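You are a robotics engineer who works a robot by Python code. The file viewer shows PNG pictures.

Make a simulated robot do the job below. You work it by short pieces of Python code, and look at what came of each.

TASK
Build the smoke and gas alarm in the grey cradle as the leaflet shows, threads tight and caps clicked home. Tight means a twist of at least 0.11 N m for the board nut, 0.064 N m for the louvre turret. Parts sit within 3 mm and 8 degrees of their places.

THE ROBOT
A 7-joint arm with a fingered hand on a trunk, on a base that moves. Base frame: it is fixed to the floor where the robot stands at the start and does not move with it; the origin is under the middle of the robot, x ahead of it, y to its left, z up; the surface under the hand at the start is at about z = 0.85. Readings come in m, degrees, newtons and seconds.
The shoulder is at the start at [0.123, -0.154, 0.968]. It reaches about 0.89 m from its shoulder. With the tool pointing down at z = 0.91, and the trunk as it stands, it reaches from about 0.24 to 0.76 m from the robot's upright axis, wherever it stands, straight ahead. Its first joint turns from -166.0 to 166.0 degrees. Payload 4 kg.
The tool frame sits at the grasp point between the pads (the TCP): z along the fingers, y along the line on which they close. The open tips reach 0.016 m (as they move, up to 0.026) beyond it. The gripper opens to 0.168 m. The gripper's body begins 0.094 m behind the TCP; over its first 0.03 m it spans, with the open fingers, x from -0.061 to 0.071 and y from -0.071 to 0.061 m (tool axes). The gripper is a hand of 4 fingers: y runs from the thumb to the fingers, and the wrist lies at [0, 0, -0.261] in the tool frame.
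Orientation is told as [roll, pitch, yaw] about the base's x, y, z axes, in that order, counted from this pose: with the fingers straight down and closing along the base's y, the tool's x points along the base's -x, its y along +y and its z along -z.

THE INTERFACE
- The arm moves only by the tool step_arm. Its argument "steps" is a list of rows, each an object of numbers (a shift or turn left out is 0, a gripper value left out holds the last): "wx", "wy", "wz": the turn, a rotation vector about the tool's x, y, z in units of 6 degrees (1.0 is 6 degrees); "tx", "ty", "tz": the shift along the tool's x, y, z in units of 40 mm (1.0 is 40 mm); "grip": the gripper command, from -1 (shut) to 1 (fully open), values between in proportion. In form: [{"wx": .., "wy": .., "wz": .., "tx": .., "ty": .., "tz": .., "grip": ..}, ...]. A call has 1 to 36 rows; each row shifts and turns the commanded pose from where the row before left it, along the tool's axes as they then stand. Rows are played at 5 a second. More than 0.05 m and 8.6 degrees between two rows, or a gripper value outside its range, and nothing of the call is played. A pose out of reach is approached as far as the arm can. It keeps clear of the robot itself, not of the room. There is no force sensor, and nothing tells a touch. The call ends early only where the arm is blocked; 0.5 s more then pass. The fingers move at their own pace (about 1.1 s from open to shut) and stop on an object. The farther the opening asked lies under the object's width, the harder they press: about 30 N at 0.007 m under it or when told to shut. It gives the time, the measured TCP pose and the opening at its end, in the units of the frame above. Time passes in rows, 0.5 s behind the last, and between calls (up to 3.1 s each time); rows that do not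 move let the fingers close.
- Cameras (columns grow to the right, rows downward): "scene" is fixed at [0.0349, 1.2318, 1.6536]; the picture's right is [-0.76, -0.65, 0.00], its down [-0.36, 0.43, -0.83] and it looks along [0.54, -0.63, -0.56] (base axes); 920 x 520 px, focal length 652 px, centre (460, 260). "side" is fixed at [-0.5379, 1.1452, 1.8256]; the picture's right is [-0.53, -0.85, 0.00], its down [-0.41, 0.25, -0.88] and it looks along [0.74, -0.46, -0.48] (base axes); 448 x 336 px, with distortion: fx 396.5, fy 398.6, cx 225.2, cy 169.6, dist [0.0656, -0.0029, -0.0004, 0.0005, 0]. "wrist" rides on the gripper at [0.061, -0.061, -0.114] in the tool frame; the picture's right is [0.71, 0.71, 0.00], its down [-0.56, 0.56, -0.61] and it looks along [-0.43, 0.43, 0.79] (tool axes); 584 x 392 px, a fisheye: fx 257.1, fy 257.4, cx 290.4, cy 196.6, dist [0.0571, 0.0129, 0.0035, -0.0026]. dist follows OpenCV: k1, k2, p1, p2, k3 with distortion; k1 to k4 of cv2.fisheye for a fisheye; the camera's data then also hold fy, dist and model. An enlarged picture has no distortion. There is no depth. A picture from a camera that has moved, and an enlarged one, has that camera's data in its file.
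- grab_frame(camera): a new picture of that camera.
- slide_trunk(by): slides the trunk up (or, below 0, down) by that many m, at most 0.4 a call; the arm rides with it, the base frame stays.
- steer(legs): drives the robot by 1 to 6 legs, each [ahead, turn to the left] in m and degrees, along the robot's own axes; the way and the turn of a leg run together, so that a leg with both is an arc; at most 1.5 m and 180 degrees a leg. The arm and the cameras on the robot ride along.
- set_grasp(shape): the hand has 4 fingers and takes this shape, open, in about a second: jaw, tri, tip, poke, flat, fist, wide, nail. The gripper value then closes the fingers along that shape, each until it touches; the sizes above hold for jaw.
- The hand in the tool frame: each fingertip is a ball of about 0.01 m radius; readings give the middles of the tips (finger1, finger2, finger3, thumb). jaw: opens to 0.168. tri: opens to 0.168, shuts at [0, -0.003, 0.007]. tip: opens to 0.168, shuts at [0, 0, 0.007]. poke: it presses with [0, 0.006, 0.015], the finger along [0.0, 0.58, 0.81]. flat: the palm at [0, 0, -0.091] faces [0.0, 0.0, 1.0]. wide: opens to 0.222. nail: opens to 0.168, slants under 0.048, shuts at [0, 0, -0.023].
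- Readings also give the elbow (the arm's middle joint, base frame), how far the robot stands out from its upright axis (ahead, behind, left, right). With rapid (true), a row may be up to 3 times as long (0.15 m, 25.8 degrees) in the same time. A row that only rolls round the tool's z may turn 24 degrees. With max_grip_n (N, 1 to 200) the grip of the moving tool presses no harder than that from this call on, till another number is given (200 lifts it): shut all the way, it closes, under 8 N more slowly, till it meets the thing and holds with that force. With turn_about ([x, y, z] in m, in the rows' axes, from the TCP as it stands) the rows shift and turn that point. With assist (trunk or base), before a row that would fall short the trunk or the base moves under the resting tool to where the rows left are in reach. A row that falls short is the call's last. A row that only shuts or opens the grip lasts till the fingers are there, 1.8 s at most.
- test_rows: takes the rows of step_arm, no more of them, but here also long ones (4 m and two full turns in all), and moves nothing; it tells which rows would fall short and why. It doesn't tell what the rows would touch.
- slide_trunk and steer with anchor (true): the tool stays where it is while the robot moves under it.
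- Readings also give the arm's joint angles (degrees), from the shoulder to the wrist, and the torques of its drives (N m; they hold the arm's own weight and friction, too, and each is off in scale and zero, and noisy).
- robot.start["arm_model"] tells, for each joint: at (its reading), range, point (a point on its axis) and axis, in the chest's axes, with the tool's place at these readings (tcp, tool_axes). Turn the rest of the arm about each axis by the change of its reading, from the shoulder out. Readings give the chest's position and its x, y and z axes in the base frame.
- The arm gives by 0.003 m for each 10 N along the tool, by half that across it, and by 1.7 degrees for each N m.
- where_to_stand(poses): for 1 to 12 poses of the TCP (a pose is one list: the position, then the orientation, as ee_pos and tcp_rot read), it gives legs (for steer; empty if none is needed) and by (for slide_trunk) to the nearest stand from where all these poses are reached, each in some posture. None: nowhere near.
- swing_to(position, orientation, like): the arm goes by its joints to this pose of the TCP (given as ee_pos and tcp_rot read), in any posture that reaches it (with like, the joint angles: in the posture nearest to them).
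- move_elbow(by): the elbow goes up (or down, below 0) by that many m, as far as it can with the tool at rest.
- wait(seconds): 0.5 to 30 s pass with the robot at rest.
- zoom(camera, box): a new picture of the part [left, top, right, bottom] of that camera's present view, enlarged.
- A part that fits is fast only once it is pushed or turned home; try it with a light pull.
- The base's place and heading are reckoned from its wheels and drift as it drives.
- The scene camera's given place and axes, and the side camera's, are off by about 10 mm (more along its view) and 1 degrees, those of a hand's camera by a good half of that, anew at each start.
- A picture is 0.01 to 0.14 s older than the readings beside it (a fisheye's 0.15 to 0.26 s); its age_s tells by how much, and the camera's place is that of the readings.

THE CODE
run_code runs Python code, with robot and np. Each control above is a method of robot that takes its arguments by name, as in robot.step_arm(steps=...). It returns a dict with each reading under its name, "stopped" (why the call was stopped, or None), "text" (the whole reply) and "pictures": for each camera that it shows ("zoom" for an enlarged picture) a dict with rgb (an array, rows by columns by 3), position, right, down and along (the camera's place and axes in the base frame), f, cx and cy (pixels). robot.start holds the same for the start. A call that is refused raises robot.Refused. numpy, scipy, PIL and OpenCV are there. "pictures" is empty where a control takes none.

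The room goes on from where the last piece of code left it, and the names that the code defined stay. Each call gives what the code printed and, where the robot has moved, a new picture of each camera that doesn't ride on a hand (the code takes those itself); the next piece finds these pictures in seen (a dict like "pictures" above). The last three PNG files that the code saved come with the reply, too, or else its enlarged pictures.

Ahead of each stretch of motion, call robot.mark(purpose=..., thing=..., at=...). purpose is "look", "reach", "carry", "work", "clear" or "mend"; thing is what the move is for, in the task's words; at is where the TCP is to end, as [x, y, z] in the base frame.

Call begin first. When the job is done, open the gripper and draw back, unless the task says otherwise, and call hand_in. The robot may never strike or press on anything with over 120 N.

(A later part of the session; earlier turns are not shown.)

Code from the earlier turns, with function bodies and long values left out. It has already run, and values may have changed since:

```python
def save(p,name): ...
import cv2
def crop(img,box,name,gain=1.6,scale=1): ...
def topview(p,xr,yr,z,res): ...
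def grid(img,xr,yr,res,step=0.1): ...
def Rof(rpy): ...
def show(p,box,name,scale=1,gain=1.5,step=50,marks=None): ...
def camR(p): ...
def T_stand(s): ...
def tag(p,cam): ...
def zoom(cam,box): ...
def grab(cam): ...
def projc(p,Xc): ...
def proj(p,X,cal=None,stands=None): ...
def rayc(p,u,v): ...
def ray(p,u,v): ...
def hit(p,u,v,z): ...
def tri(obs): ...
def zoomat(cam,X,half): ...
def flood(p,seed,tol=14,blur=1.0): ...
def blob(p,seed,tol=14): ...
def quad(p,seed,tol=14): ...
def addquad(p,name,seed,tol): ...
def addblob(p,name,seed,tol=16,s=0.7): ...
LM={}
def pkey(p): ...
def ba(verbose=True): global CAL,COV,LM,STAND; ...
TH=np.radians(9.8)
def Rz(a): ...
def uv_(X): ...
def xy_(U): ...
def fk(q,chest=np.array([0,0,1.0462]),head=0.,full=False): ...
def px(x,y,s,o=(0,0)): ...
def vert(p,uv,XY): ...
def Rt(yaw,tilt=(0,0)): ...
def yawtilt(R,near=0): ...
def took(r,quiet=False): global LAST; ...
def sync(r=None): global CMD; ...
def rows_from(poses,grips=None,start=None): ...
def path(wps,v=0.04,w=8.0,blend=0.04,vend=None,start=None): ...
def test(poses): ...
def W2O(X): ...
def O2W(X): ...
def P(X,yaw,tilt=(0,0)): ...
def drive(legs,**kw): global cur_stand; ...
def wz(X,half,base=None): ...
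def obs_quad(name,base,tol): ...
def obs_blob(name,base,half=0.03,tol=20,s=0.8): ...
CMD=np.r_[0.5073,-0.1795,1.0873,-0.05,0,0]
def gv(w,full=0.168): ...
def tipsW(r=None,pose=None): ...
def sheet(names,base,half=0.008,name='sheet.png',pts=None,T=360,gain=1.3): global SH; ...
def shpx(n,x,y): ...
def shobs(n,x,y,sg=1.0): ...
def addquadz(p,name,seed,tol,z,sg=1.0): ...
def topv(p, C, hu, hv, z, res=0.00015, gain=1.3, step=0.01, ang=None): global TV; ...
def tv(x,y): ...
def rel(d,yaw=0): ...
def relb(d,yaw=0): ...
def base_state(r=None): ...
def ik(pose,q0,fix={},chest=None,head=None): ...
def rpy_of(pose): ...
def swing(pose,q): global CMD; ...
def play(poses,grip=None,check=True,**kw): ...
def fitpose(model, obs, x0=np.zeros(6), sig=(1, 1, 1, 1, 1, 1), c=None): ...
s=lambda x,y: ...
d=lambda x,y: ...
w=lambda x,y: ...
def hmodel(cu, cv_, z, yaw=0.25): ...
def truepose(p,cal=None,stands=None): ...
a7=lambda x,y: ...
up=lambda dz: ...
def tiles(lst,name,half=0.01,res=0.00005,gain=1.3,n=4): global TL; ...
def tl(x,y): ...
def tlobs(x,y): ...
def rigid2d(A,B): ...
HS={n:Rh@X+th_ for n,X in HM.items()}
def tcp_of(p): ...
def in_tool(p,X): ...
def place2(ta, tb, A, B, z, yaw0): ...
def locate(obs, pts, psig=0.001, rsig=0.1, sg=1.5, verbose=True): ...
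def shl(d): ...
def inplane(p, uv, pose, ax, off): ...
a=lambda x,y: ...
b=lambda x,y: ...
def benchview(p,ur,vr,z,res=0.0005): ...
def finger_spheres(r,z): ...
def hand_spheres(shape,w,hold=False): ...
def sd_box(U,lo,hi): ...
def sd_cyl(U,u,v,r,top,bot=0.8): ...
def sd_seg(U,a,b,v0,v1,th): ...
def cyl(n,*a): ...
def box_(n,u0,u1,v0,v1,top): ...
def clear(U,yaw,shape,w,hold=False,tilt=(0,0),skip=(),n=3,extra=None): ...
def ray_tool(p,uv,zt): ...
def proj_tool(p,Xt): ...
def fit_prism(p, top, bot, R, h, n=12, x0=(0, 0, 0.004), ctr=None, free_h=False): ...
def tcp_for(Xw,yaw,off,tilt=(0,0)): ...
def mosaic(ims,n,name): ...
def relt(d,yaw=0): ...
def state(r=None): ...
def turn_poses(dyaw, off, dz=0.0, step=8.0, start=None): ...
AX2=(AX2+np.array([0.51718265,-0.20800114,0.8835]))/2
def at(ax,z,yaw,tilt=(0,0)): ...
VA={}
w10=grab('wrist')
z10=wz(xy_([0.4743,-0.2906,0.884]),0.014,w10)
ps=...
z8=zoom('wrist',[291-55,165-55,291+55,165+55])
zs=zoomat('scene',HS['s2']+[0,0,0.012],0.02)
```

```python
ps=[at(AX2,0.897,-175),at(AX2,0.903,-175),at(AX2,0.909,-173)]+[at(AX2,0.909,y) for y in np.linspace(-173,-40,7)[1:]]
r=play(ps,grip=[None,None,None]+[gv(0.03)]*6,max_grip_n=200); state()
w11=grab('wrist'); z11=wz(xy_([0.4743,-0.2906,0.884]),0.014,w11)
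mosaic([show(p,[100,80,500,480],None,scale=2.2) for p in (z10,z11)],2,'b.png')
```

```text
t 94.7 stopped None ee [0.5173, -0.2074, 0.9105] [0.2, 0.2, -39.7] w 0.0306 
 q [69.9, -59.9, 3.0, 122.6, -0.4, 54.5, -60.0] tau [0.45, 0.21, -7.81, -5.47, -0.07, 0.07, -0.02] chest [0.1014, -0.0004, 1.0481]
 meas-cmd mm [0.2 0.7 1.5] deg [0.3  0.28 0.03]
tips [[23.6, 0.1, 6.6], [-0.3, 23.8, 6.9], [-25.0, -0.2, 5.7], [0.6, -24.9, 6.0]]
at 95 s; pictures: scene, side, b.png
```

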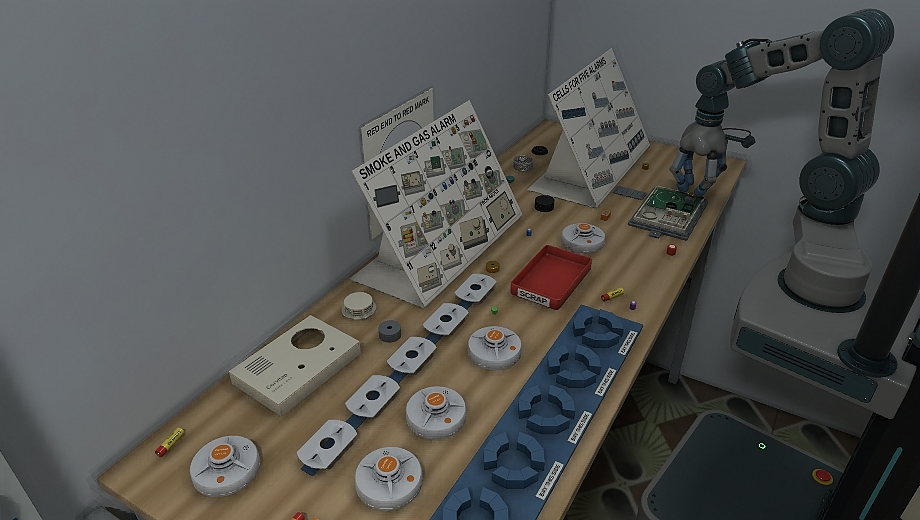

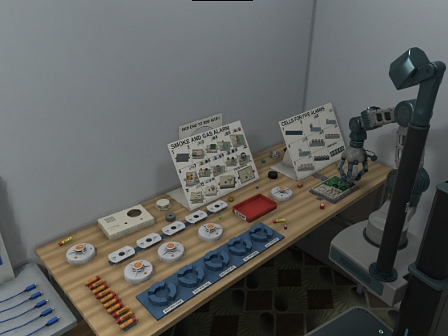

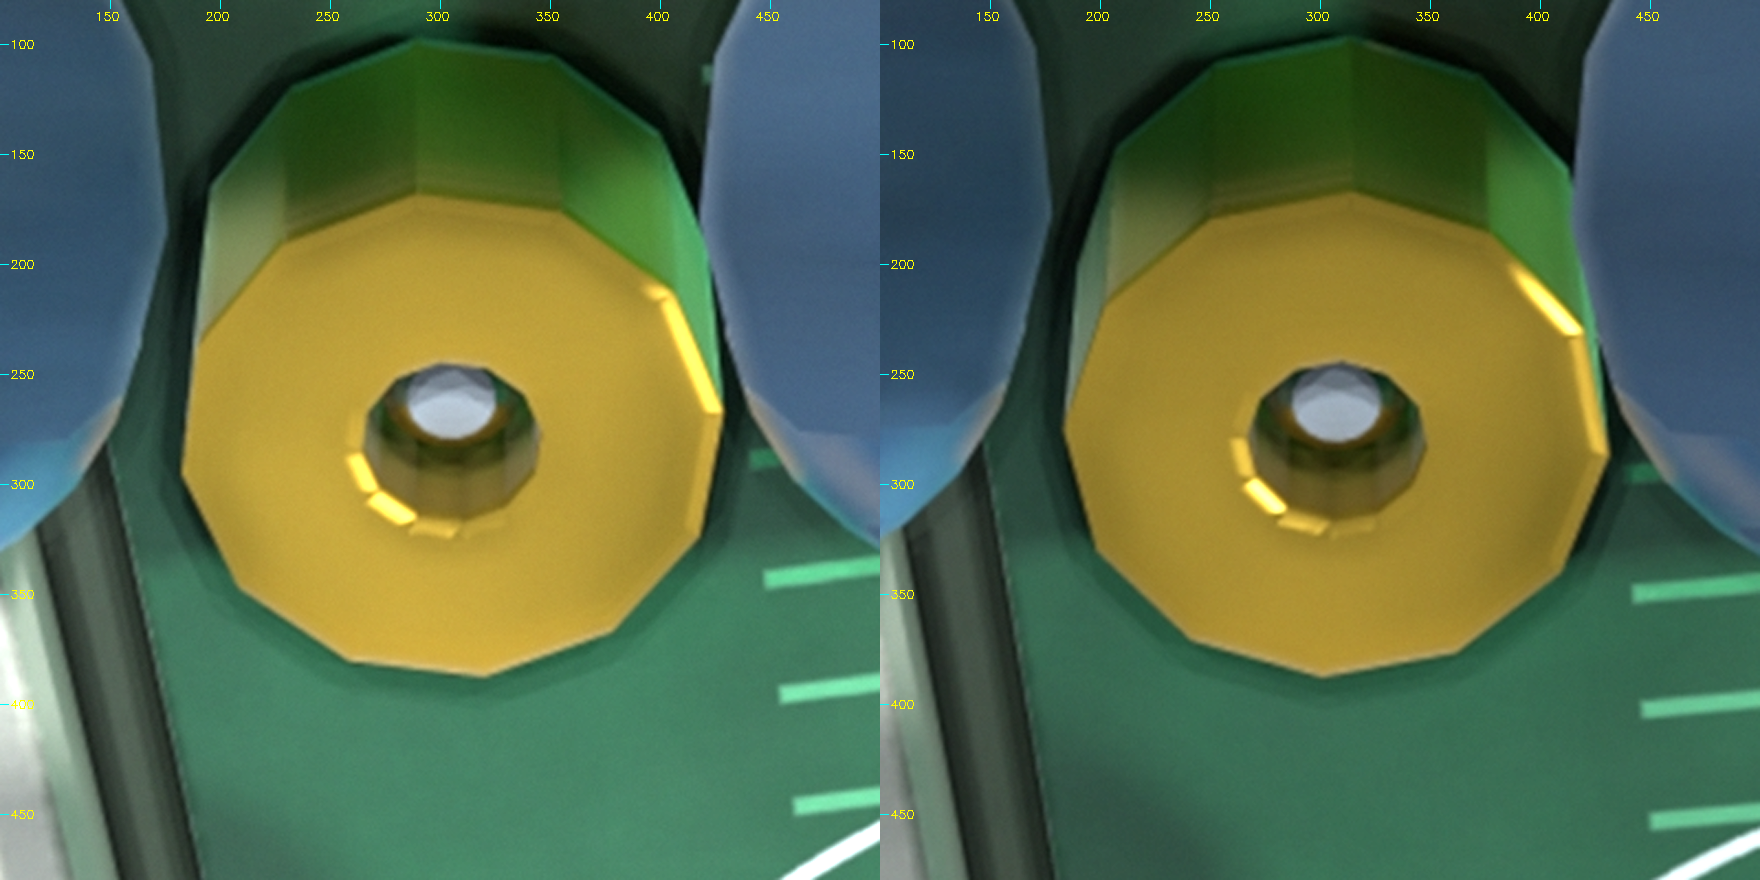

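```python
def rect(p,C,z,half=0.004,res=0.00001):
    return topv(p,C,half,half,z,res=res,gain=1.4,step=0.001)
ims=[]
for p,c in [(VA['nut'],(294,294.5)),(z10,(305.3,281)),(z11,(307,280.5))]:
    X=uv_(hit(p,c[0],c[1],0.8843)); print(X,uv_(truepose(p)[0])-X)
    im=rect(p,X[:2],0.8843,half=0.004,res=0.000014); cv2.drawMarker(im,(286,286),(255,0,255),cv2.MARKER_CROSS,15,1); ims.append(im)
mosaic(ims,3,'b.png')
```

```text
[ 0.47388301 -0.29069527  0.8843    ] [-0.07789843  0.00568983  0.14862704]
[ 0.47292528 -0.2897536   0.8843    ] [-0.07604699  0.00582016  0.14042639]
[ 0.47284732 -0.28965956  0.8843    ] [-0.07654723  0.00531735  0.13984224]
at 95 s; pictures: b.png
```

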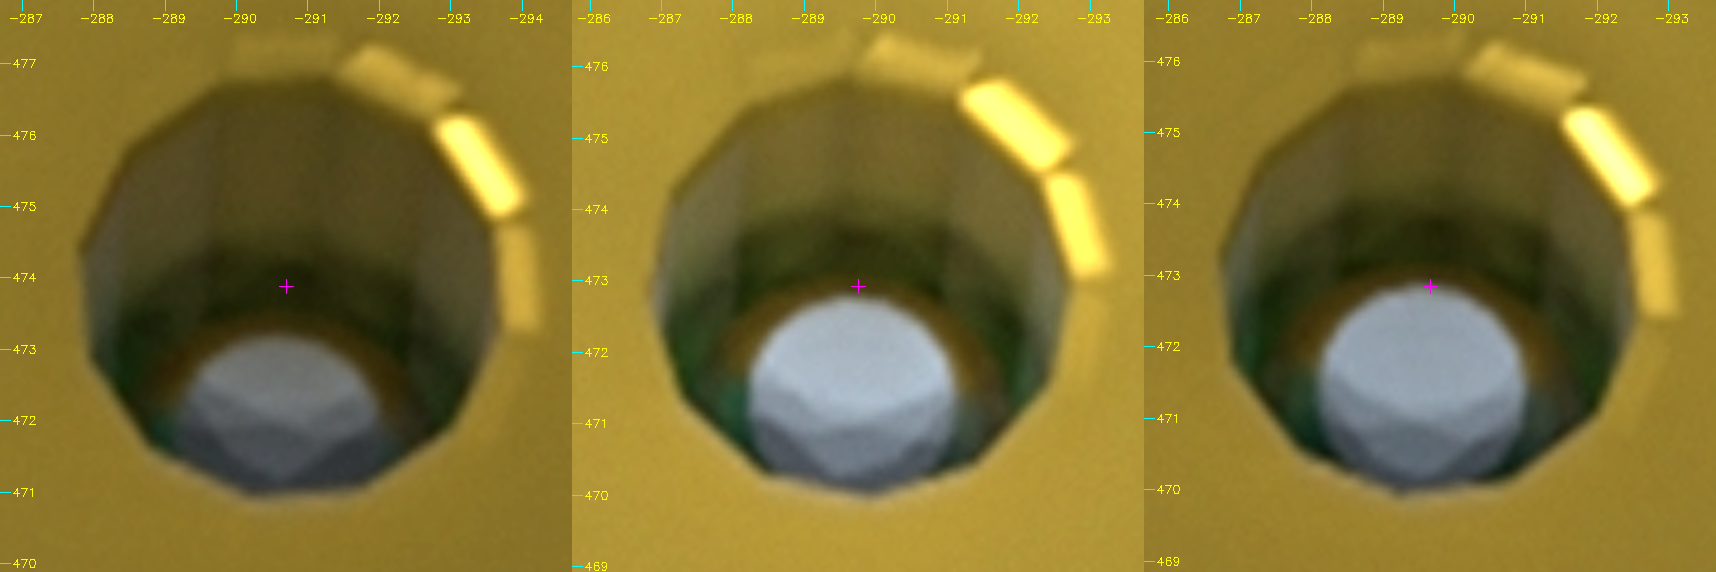

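```python
def cup_stroke(ax,zc,zp,y0,y1,zfree=0.909):
    ps=[at(ax,zfree,y) for y in np.linspace(CMD[3],y0-12,int(np.ceil(abs(y0-12-CMD[3])/23.5))+1)[1:]] if abs(y0-12-CMD[3])>1 else []
    ps+=[at(ax,zc+0.003,y0-5),at(ax,zc,y0),at(ax,(zc+zp)/2,y0-2),at(ax,zp,y0-7)]
    ps+=[at(ax,zp,y) for y in np.linspace(y0-7,y1,int(np.ceil((y0-7-y1)/21))+1)[1:]]
    r=play(ps,grip=gv(0.003),max_grip_n=20); state(); return r
def cup_off(ax,zc,yl=-40,zfree=0.909):
    y=CMD[3]; ps=[at(ax,(CMD[2]+zc)/2,y),at(ax,zc+0.001,y),at(ax,zfree,y+2)]; n=int(np.ceil((yl-y-2)/23.5))
    ps+=[at(ax,zfree,q) for q in np.linspace(y+2,yl,n+1)[1:]]
    r=play(ps,grip=[None]*3+[gv(0.03)]*n,max_grip_n=200); return r
def nutlook(U,ztop):
    w_=grab('wrist'); z_=wz(xy_([U[0],U[1],ztop]),0.014,w_)
    im=rect(z_,U[:2],ztop,half=0.011,res=0.000025); print(uv_(truepose(z_)[0])-[U[0],U[1],ztop]); return z_,im
r=cup_stroke(AX2,0.902,0.892,66,-268)
r=cup_off(AX2,0.902)
z12,im=nutlook([0.4730,-0.2898],0.8843)
mosaic([rect(z11,[0.4730,-0.2898],0.8843,half=0.011,res=0.000025),im],2,'b.png')
```

```text
t 99.8 stopped None ee [0.5155, -0.2065, 0.8986] [-0.1, 0.2, 92.2] w 0.0 
 q [48.0, -29.4, -4.8, 133.9, 0.2, 50.9, 158.9] tau [-0.21, 0.03, -2.36, -1.73, 0.14, -0.53, 0.05] chest [0.1001, -0.0, 1.0486]
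 meas-cmd mm [-1.6  1.6  6.6] deg [ 0.2  -0.2  -0.11]
tips [[10.3, 0.4, 8.1], [-0.2, 9.2, 8.1], [-10.1, 0.3, 8.5], [-0.5, -7.9, 7.6]]
t 102.8 stopped None ee [0.5173, -0.2072, 0.91] [0.0, 0.2, -39.8] w 0.0299 
 q [71.1, -61.6, 3.6, 121.9, -0.3, 54.6, -59.5] tau [0.29, -0.4, -8.53, -5.12, 0.06, -0.07, -0.02] chest [0.1008, -0.0007, 1.0483]
 meas-cmd mm [0.2 0.9 1. ] deg [0.2  0.13 0.15]
[-0.07665244  0.00513502  0.14013477]
at 103 s; pictures: scene, side, b.png
```

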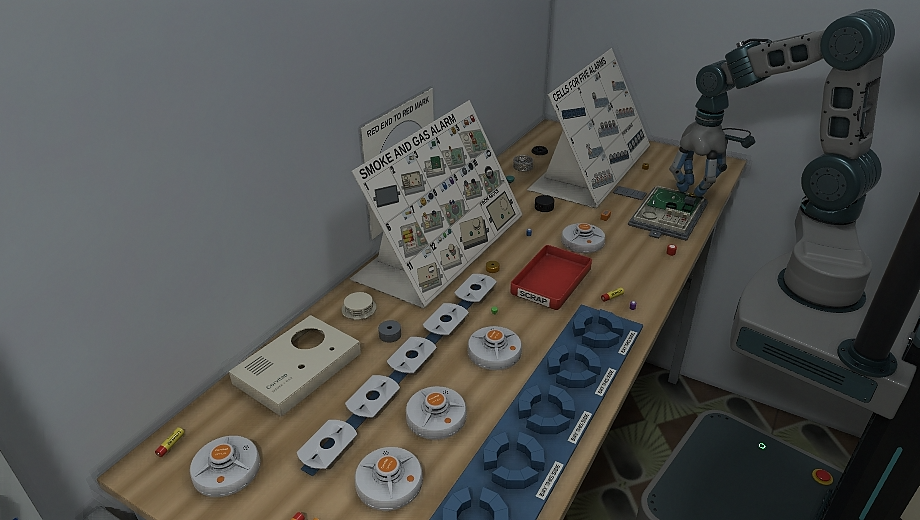

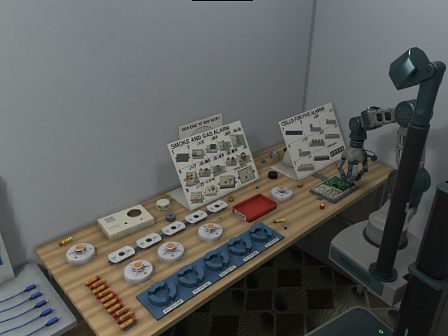

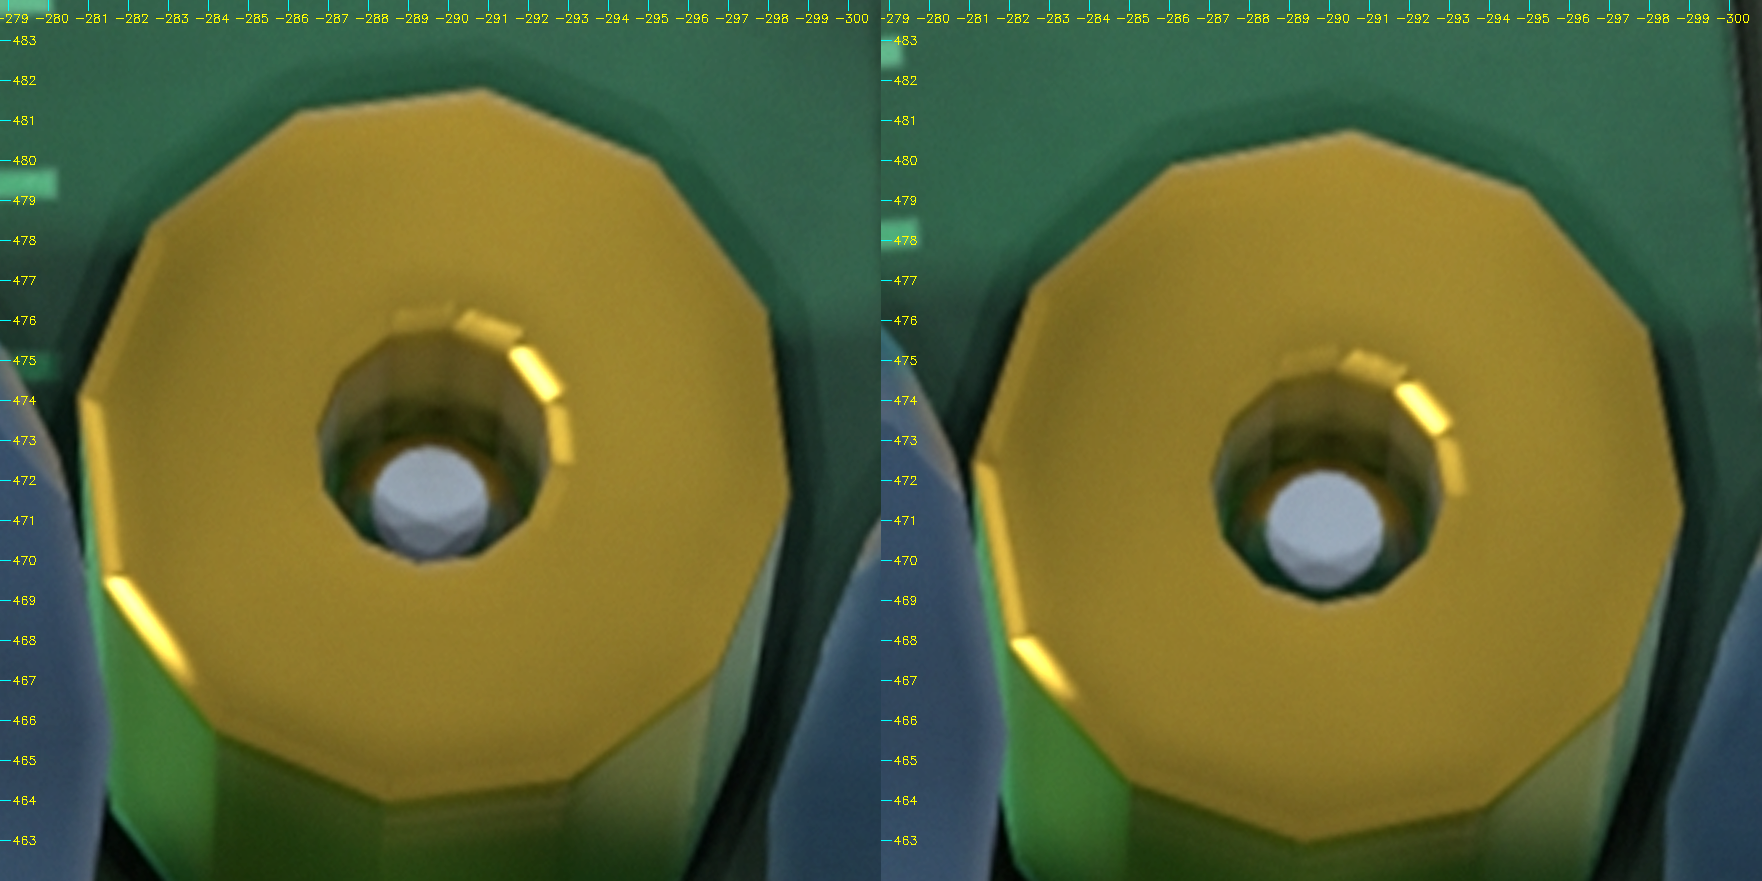

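```python
ps=[at(AX2,0.906,-40),at(AX2,0.904,-40),at(AX2,0.903,-40),at(AX2,0.899,-40),at(AX2,0.894,-42),at(AX2,0.890,-46)]+[at(AX2,0.890,y) for y in np.linspace(-46,-265,12)[1:]]
r=play(ps,grip=gv(0.003),max_grip_n=20); state()
r=cup_off(AX2,0.902)
z13,im=nutlook([0.4730,-0.2898],0.8843)
mosaic([rect(z12,[0.4730,-0.2898],0.8843,half=0.011,res=0.000025),im],2,'b.png')
```

```text
t 106.7 stopped None ee [0.5152, -0.2079, 0.898] [-0.2, -0.1, 95.1] w 0.0 
 q [50.8, -33.1, -3.7, 133.1, -0.4, 50.5, 157.4] tau [-0.52, 0.14, -1.85, -1.14, -0.03, -0.82, 0.12] chest [0.0998, 0.0008, 1.0472]
 meas-cmd mm [-1.9  0.2  8. ] deg [ 0.1   0.12 -0.19]
tips [[10.4, 0.0, 6.5], [-1.1, 9.2, 6.8], [-10.2, -0.2, 6.7], [-0.1, -7.6, 6.2]]
t 109.6 stopped None ee [0.5164, -0.2074, 0.9087] [0.1, 0.2, -39.8] w 0.0294 
 q [70.9, -61.2, 3.5, 121.9, -0.3, 54.7, -59.6] tau [0.01, -0.48, -8.25, -5.62, 0.01, 0.04, -0.01] chest [0.1007, 0.0002, 1.0481]
 meas-cmd mm [-0.7  0.7 -0.3] deg [0.2  0.2  0.09]
[-0.07670343  0.00482563  0.13981937]
at 110 s; pictures: scene, side, b.png
```

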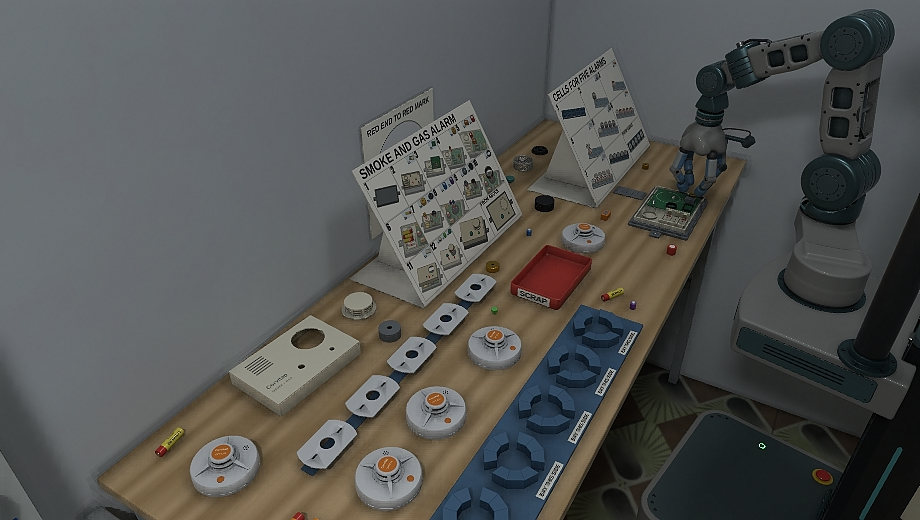

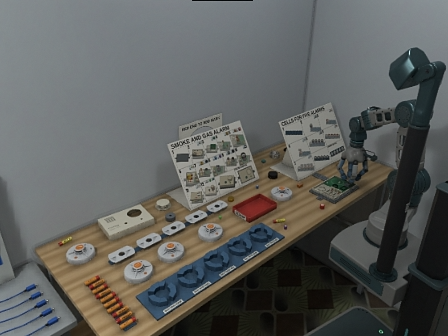

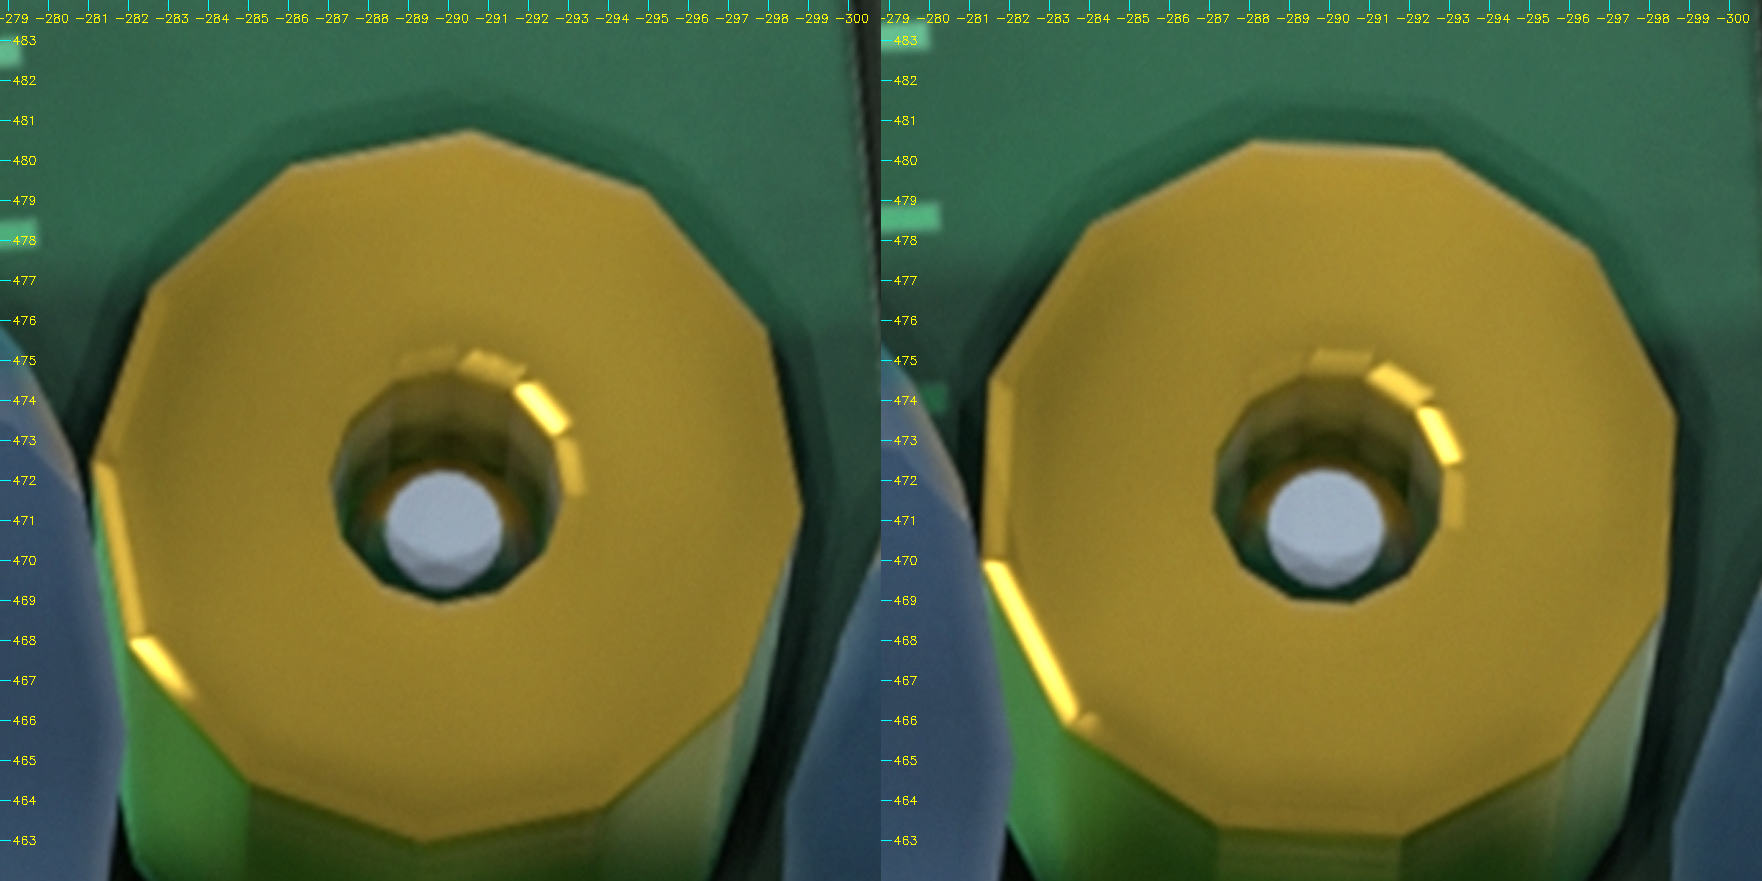

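```python
ps=[at(AX2,0.906,-40),at(AX2,0.904,-40),at(AX2,0.903,-40),at(AX2,0.898,-40),at(AX2,0.892,-40),at(AX2,0.887,-41),at(AX2,0.8845,-43)]+[at(AX2,0.8845,y) for y in np.linspace(-43,-115,7)[1:]]
r=play(ps,grip=gv(0.003),max_grip_n=25); state()
r=cup_off(AX2,0.902)
z14,im=nutlook([0.4730,-0.2898],0.8843)
mosaic([rect(z13,[0.4730,-0.2898],0.8843,half=0.011,res=0.000025),im],2,'b.png')
```

```text
t 112.6 stopped None ee [0.5161, -0.207, 0.8984] [0.6, 0.1, -114.8] w 0.0002 
 q [66.2, -55.4, 2.5, 126.2, 0.0, 51.0, 13.8] tau [-1.47, -0.61, 1.6, 1.76, -0.63, -1.15, 0.14] chest [0.0993, 0.0003, 1.0485]
 meas-cmd mm [-1.   1.1 13.9] deg [ 0.2  -0.16 -0.59]
tips [[9.7, -0.3, 7.3], [0.0, 8.0, 7.3], [-9.3, 0.2, 6.4], [0.5, -8.8, 6.3]]
t 114.4 stopped None ee [0.5165, -0.2063, 0.9091] [0.2, 0.2, -39.8] w 0.0298 
 q [70.7, -61.1, 3.4, 122.1, -0.3, 54.6, -59.6] tau [-0.04, -0.43, -8.23, -5.48, 0.11, 0.0, -0.02] chest [0.1013, -0.0006, 1.0489]
 meas-cmd mm [-0.6  1.8  0.1] deg [0.2  0.28 0.03]
[-0.07736496  0.0039391   0.13992102]
at 114 s; pictures: scene, side, b.png
```

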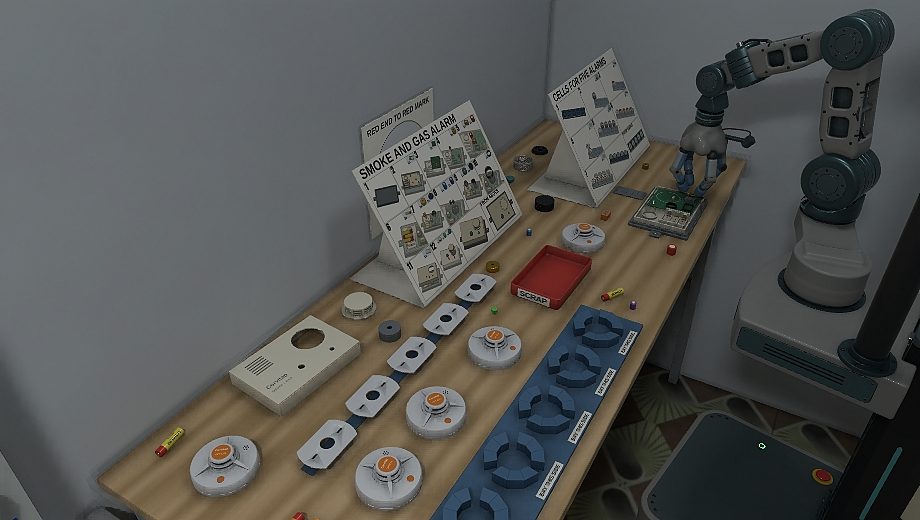

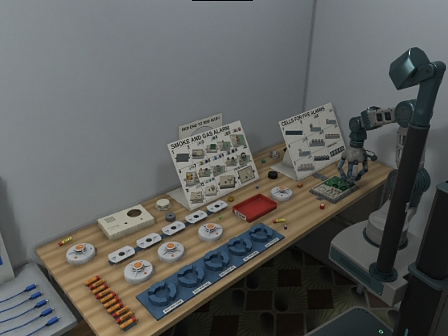

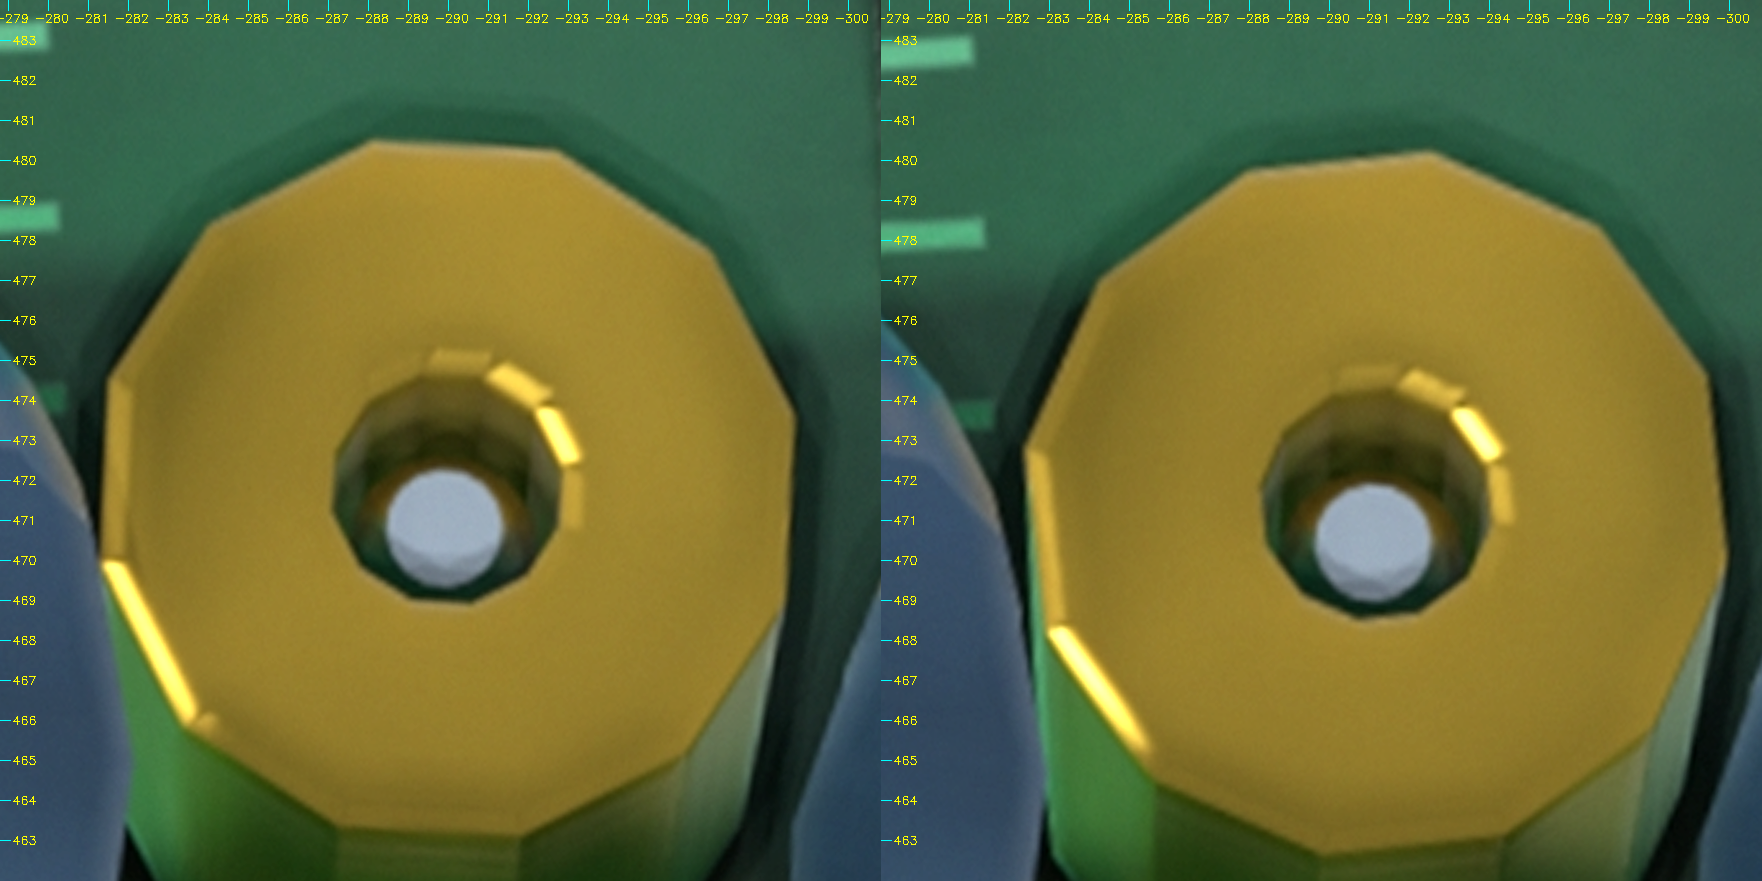

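```python
cyl.__call__ if False else None
N1=uv_(LM['N1']); print(N1)
res=[]
for y in (-30,-35,-40,-125):
  for tl_ in (0,2,4,6):
    tv_=Rz(TH)@np.array([0,-tl_,0])  # rotation about v
    for sg in (1,):
        t=tuple((sg*tv_)[:2])
        R=Rt(y,t); U=np.array([N1[0],N1[1],0.8615])-uv_(R@[0,0,0.007])
        print(y,tl_,uv_(R[:,2]).round(3),clear(U,y,'jaw',0.025,tilt=t,skip=('N1',),n=2),clear(U,y,'jaw',0.014,tilt=t,skip=('N1',),n=1))
S1=uv_(HS['s1'])
for z_ in (0.8895,0.887,0.892):
    print(z_,[min(clear([S1[0],S1[1],z_],y,'jaw',w_,skip=('stud1','board'),n=1)[0] for y in range(-90,0,5)) for w_ in (0.014,0.024)])
```

```text
[ 0.63353762 -0.43695711  0.86356847]
-30 0 [ 0.  0. -1.] [(-0.9, 'L2', 'f37'), (3.3, 'L2f', 'f38')] [(2.5, 'L2', 'f37')]
-30 2 [ 0.035 -0.    -0.999] [(-0.1, 'L2', 'f37'), (3.9, 'L2f', 'f38')] [(3.2, 'L2', 'f37')]
-30 4 [ 0.07   0.    -0.998] [(0.6, 'L2', 'f37'), (4.5, 'L2f', 'f38')] [(3.8, 'L2', 'f37')]
-30 6 [ 0.105  0.    -0.995] [(1.4, 'L2', 'f37'), (5.2, 'L2f', 'f38')] [(4.5, 'L2', 'f37')]
-35 0 [ 0.  0. -1.] [(0.8, 'L2', 'f37'), (4.5, 'L2f', 'f38')] [(3.9, 'L2', 'f37')]
-35 2 [ 0.035 -0.    -0.999] [(1.5, 'L2', 'f37'), (5.0, 'L2f', 'f38')] [(4.5, 'L2', 'f37')]
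-35 4 [ 0.07   0.    -0.998] [(2.2, 'L2', 'f37'), (5.6, 'L2f', 'f38')] [(5.2, 'L2', 'f37')]
-35 6 [ 0.105  0.    -0.995] [(2.9, 'L2', 'f37'), (6.2, 'L2f', 'f38')] [(5.8, 'L2', 'f37')]
-40 0 [ 0.  0. -1.] [(-0.7, 'L2', 'f27'), (3.4, 'L2f', 'f28')] [(2.6, 'L2', 'f27')]
-40 2 [ 0.035 -0.    -0.999] [(-0.0, 'L2', 'f27'), (4.0, 'L2f', 'f28')] [(3.3, 'L2', 'f27')]
-40 4 [ 0.07   0.    -0.998] [(0.7, 'L2', 'f27'), (4.6, 'L2f', 'f28')] [(3.9, 'L2', 'f27')]
-40 6 [ 0.105  0.    -0.995] [(1.5, 'L2', 'f27'), (5.3, 'L2f', 'f28')] [(4.6, 'L2', 'f27')]
-125 0 [ 0.  0. -1.] [(0.8, 'L2', 'f27'), (4.5, 'L2f', 'f28')] [(3.9, 'L2', 'f27')]
-125 2 [ 0.035 -0.    -0.999] [(1.5, 'L2', 'f27'), (5.0, 'L2f', 'f28')] [(4.5, 'L2', 'f27')]
-125 4 [ 0.07   0.    -0.998] [(2.2, 'L2', 'f27'), (5.6, 'L2f', 'f28')] [(5.2, 'L2', 'f27')]
-125 6 [ 0.105  0.    -0.995] [(2.9, 'L2', 'f27'), (6.2, 'L2f', 'f28')] [(5.8, 'L2', 'f27')]
0.8895 [(-2.5, 'csock', 'th8'), (-4.8, 'csock', 'th8')]
0.887 [(-4.4, 'wallF', 'f29'), (-7.2, 'csock', 'th8')]
0.892 [(-0.6, 'csock', 'th8'), (-2.4, 'csock', 'th8')]
at 114 s; pictures: none, as the robot has not moved
```

```python
cyl('nut2',0.4743,-0.2906,0.009,0.8843)
Xg=xy_([N1[0]-0.0012,N1[1],0.8683])
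robot.mark(purpose='reach',thing='board nut',at=[float(x) for x in W2O(Xg)])
wp=[rel(xy_([0.01,-0.01,0.007])),P(xy_([N1[0]-0.012,N1[1]+0.008,0.912]),-35),P(xy_([N1[0]-0.002,N1[1],0.893]),-35)]
ps=path(wp,v=0.04,blend=0.02)
print([min(clear(uv_(O2W(p[:3])),p[3],'jaw',0.03,n=1)) for p in ps])
r=play(ps,grip=gv(0.025)); state()
w1=grab('wrist'); show(w1,[0,0,584,392],'a.png',scale=2); z=wz(LM['N1'],0.03,w1); show(z,[0,0,584,584],'b.png',scale=1.5,marks=[proj(z,LM['N1'])])
```

```text
[(13.5, 'nut2', 'f19'), (16.0, 'nut2', 'f19'), (26.4, 'wallR', 'f19'), (39.1, 'wallR', 'f18'), (42.4, 'N1', 'f38'), (31.6, 'N1', 'f39'), (23.4, 'L2', 'f37'), (13.4, 'L2', 'f37')]
t 116.5 stopped None ee [0.6959, -0.3224, 0.8931] [-0.2, 0.0, -35.3] w 0.0257 
 q [56.7, -34.4, 41.4, 69.2, 0.6, 69.5, -77.6] tau [0.82, -0.3, -15.95, -5.73, 0.11, -0.09, -0.02] chest [0.1013, -0.0005, 1.0488]
 meas-cmd mm [-1.3  1.5  0.1] deg [-0.26 -0.16  0.12]
tips [[20.6, 0.3, 5.5], [-0.8, 21.8, 5.9], [-21.5, -0.5, 6.3], [-0.3, -21.6, 6.9]]
at 117 s; pictures: scene, side, a.png, b.png
```

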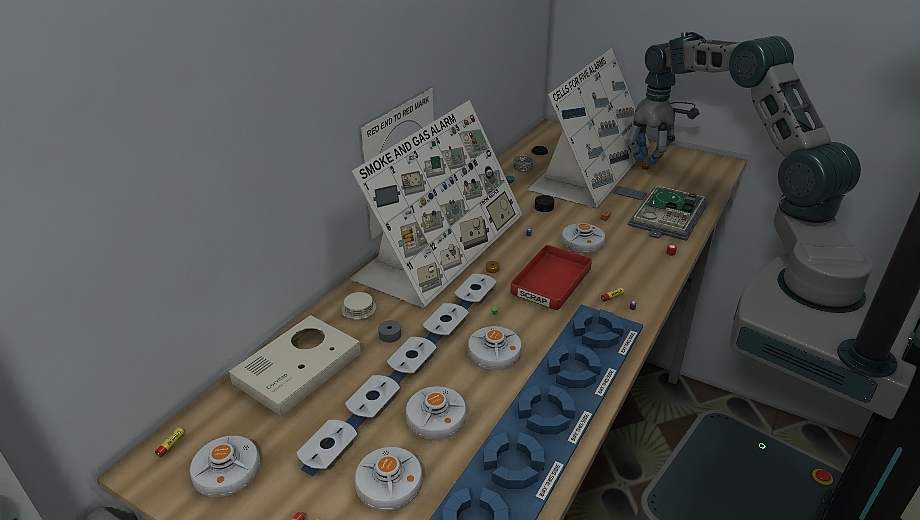

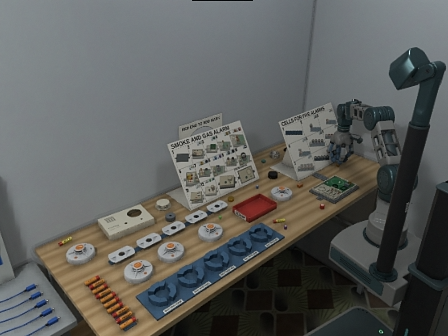

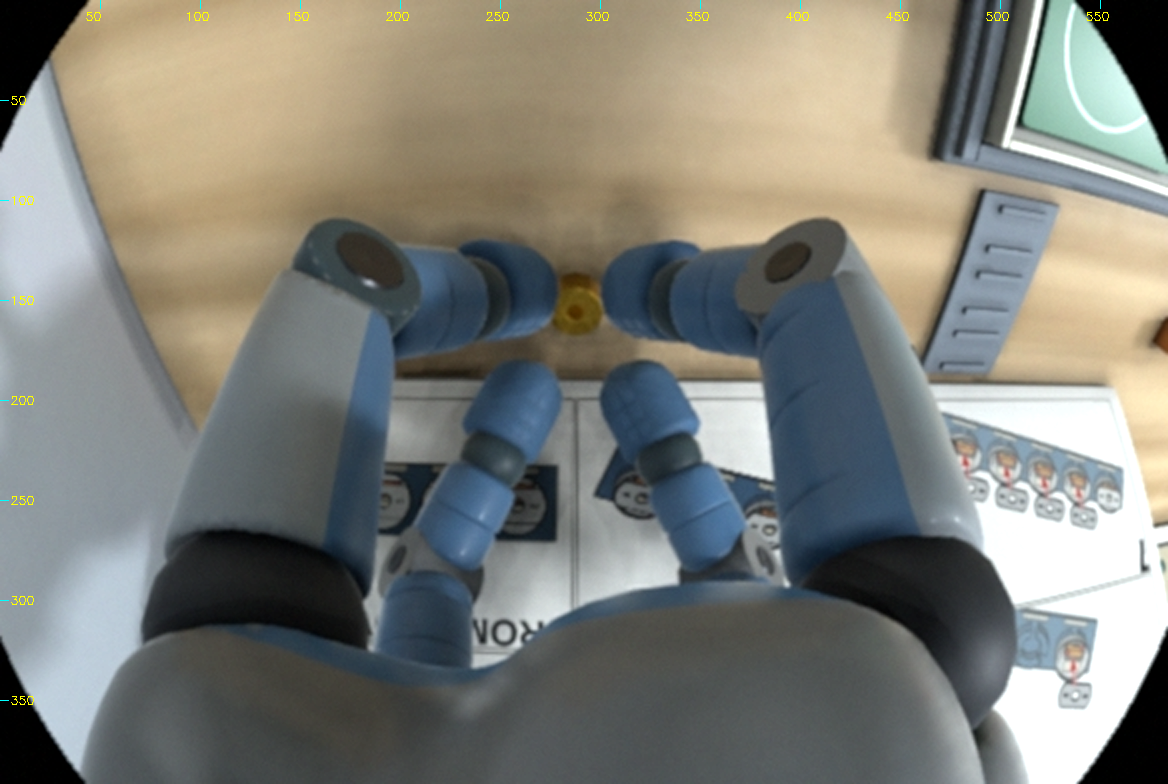

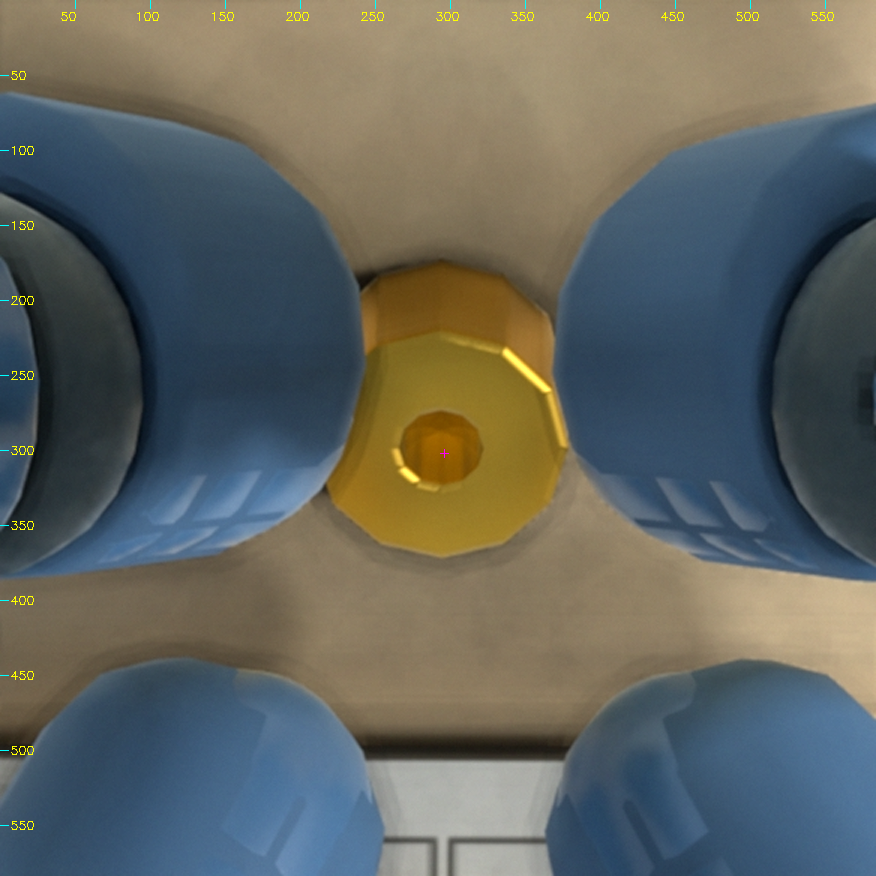

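```python
nt=ray_tool(z,(441/1.5,447/1.5),0.0296); print(nt*1000, uv_(Rt(CMD[3])@nt)*1000)
a=uv_(hit(z,441/1.5,447/1.5,0.8638)); b=uv_(hit(z,441/1.5,760/1.5,0.8535)); print(a,b,b-a); print(uv_(tcp_of(w1)[0]),uv_(O2W(CMD[:3])))
zs=zoomat('scene',LM['N1']+[0,0,0.02],0.02); show(zs,[200,50,750,450],'c.png',scale=2,gain=2.2)
```

```text
[-2.27171263  0.03269255 29.6       ] [  1.63382596  -1.57872093 -29.6       ]
[ 0.63296135 -0.43710879  0.8638    ] [ 0.66760301 -0.43755391  0.8535    ] [ 0.03464166 -0.00044512 -0.0103    ]
[ 0.63164776 -0.4354597   0.89297078] [ 0.63153762 -0.43695711  0.893     ]
at 117 s; pictures: c.png
```

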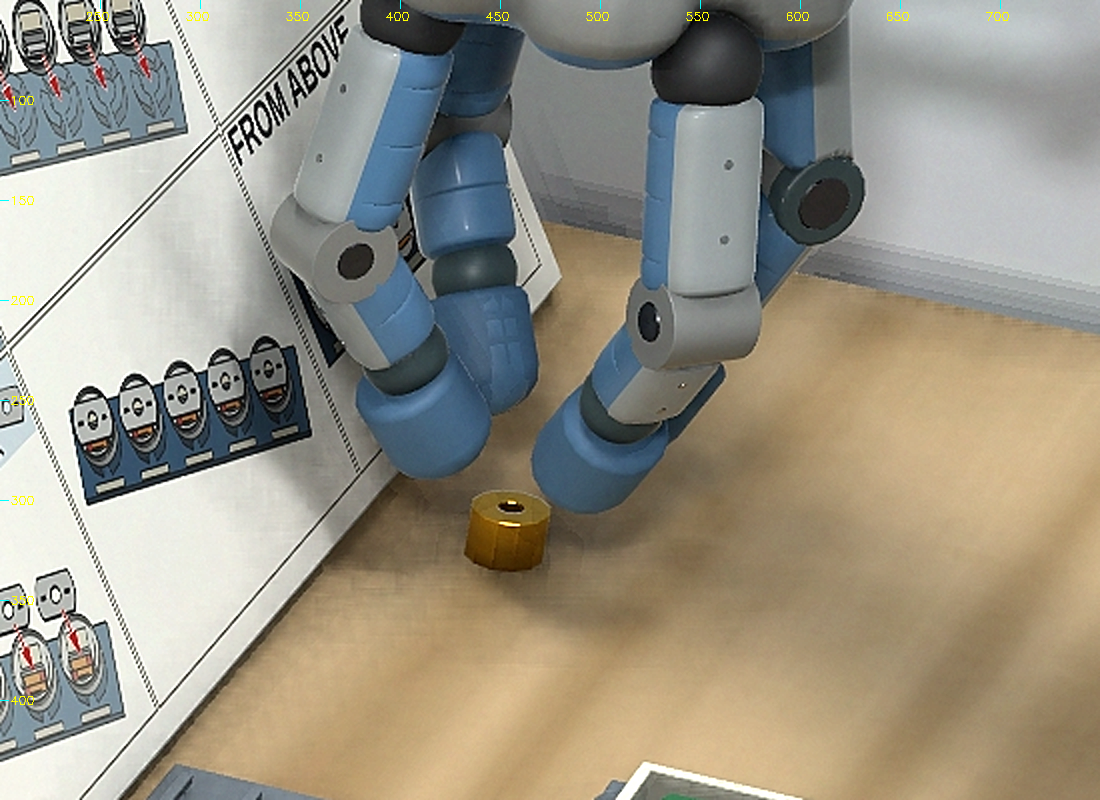

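```python
g=relb([0.0011,-0.0015,0.8678-CMD[2]]); m=g.copy(); m[2]=0.884
ps=path([m,g],v=0.012,blend=0.005,vend=[.6,.3,.15])
r=play(ps); state()
z=wz(LM['N1'],0.03); show(z,[0,0,584,584],'a.png',scale=1.5)
ups=[relb([-0.15*dz,0,dz]) for dz in (0.004,0.012,0.024,0.036,0.045)]
r=play([CMD.copy()]+ups,grip=-1,max_grip_n=10); state()
w2=grab('wrist'); zz=zoom('wrist',[291-30,173-30,291+30,173+30]); show(zz,[0,0,584,584],'b.png',scale=2,gain=1.8)
```

```text
t 117.9 stopped None ee [0.6977, -0.3251, 0.8698] [-0.2, -0.1, -35.3] w 0.0257 
 q [56.8, -34.5, 43.7, 70.3, 0.5, 65.9, -77.5] tau [0.0, -0.07, -16.15, -6.08, -0.03, -0.01, 0.0] chest [0.1014, -0.0006, 1.0488]
 meas-cmd mm [-0.8  0.1  2. ] deg [-0.26 -0.22  0.03]
tips [[20.6, 0.3, 5.5], [-0.8, 21.8, 5.9], [-21.5, -0.5, 6.3], [-0.3, -21.6, 6.9]]
t 119.8 stopped None ee [0.691, -0.3253, 0.9148] [-0.2, -0.1, -35.3] w 0.0164 
 q [58.7, -36.6, 40.0, 67.4, 0.8, 72.5, -77.6] tau [0.1, 0.46, -15.71, -6.36, 0.02, 0.06, -0.04] chest [0.1012, -0.0001, 1.0489]
 meas-cmd mm [-0.9  1.   2. ] deg [-0.26 -0.22  0.03]
tips [[17.2, -0.7, 6.6], [-0.7, 17.3, 5.9], [-14.9, 0.1, 6.4], [-0.3, -14.4, 6.9]]
at 120 s; pictures: scene, side, a.png, b.png
```

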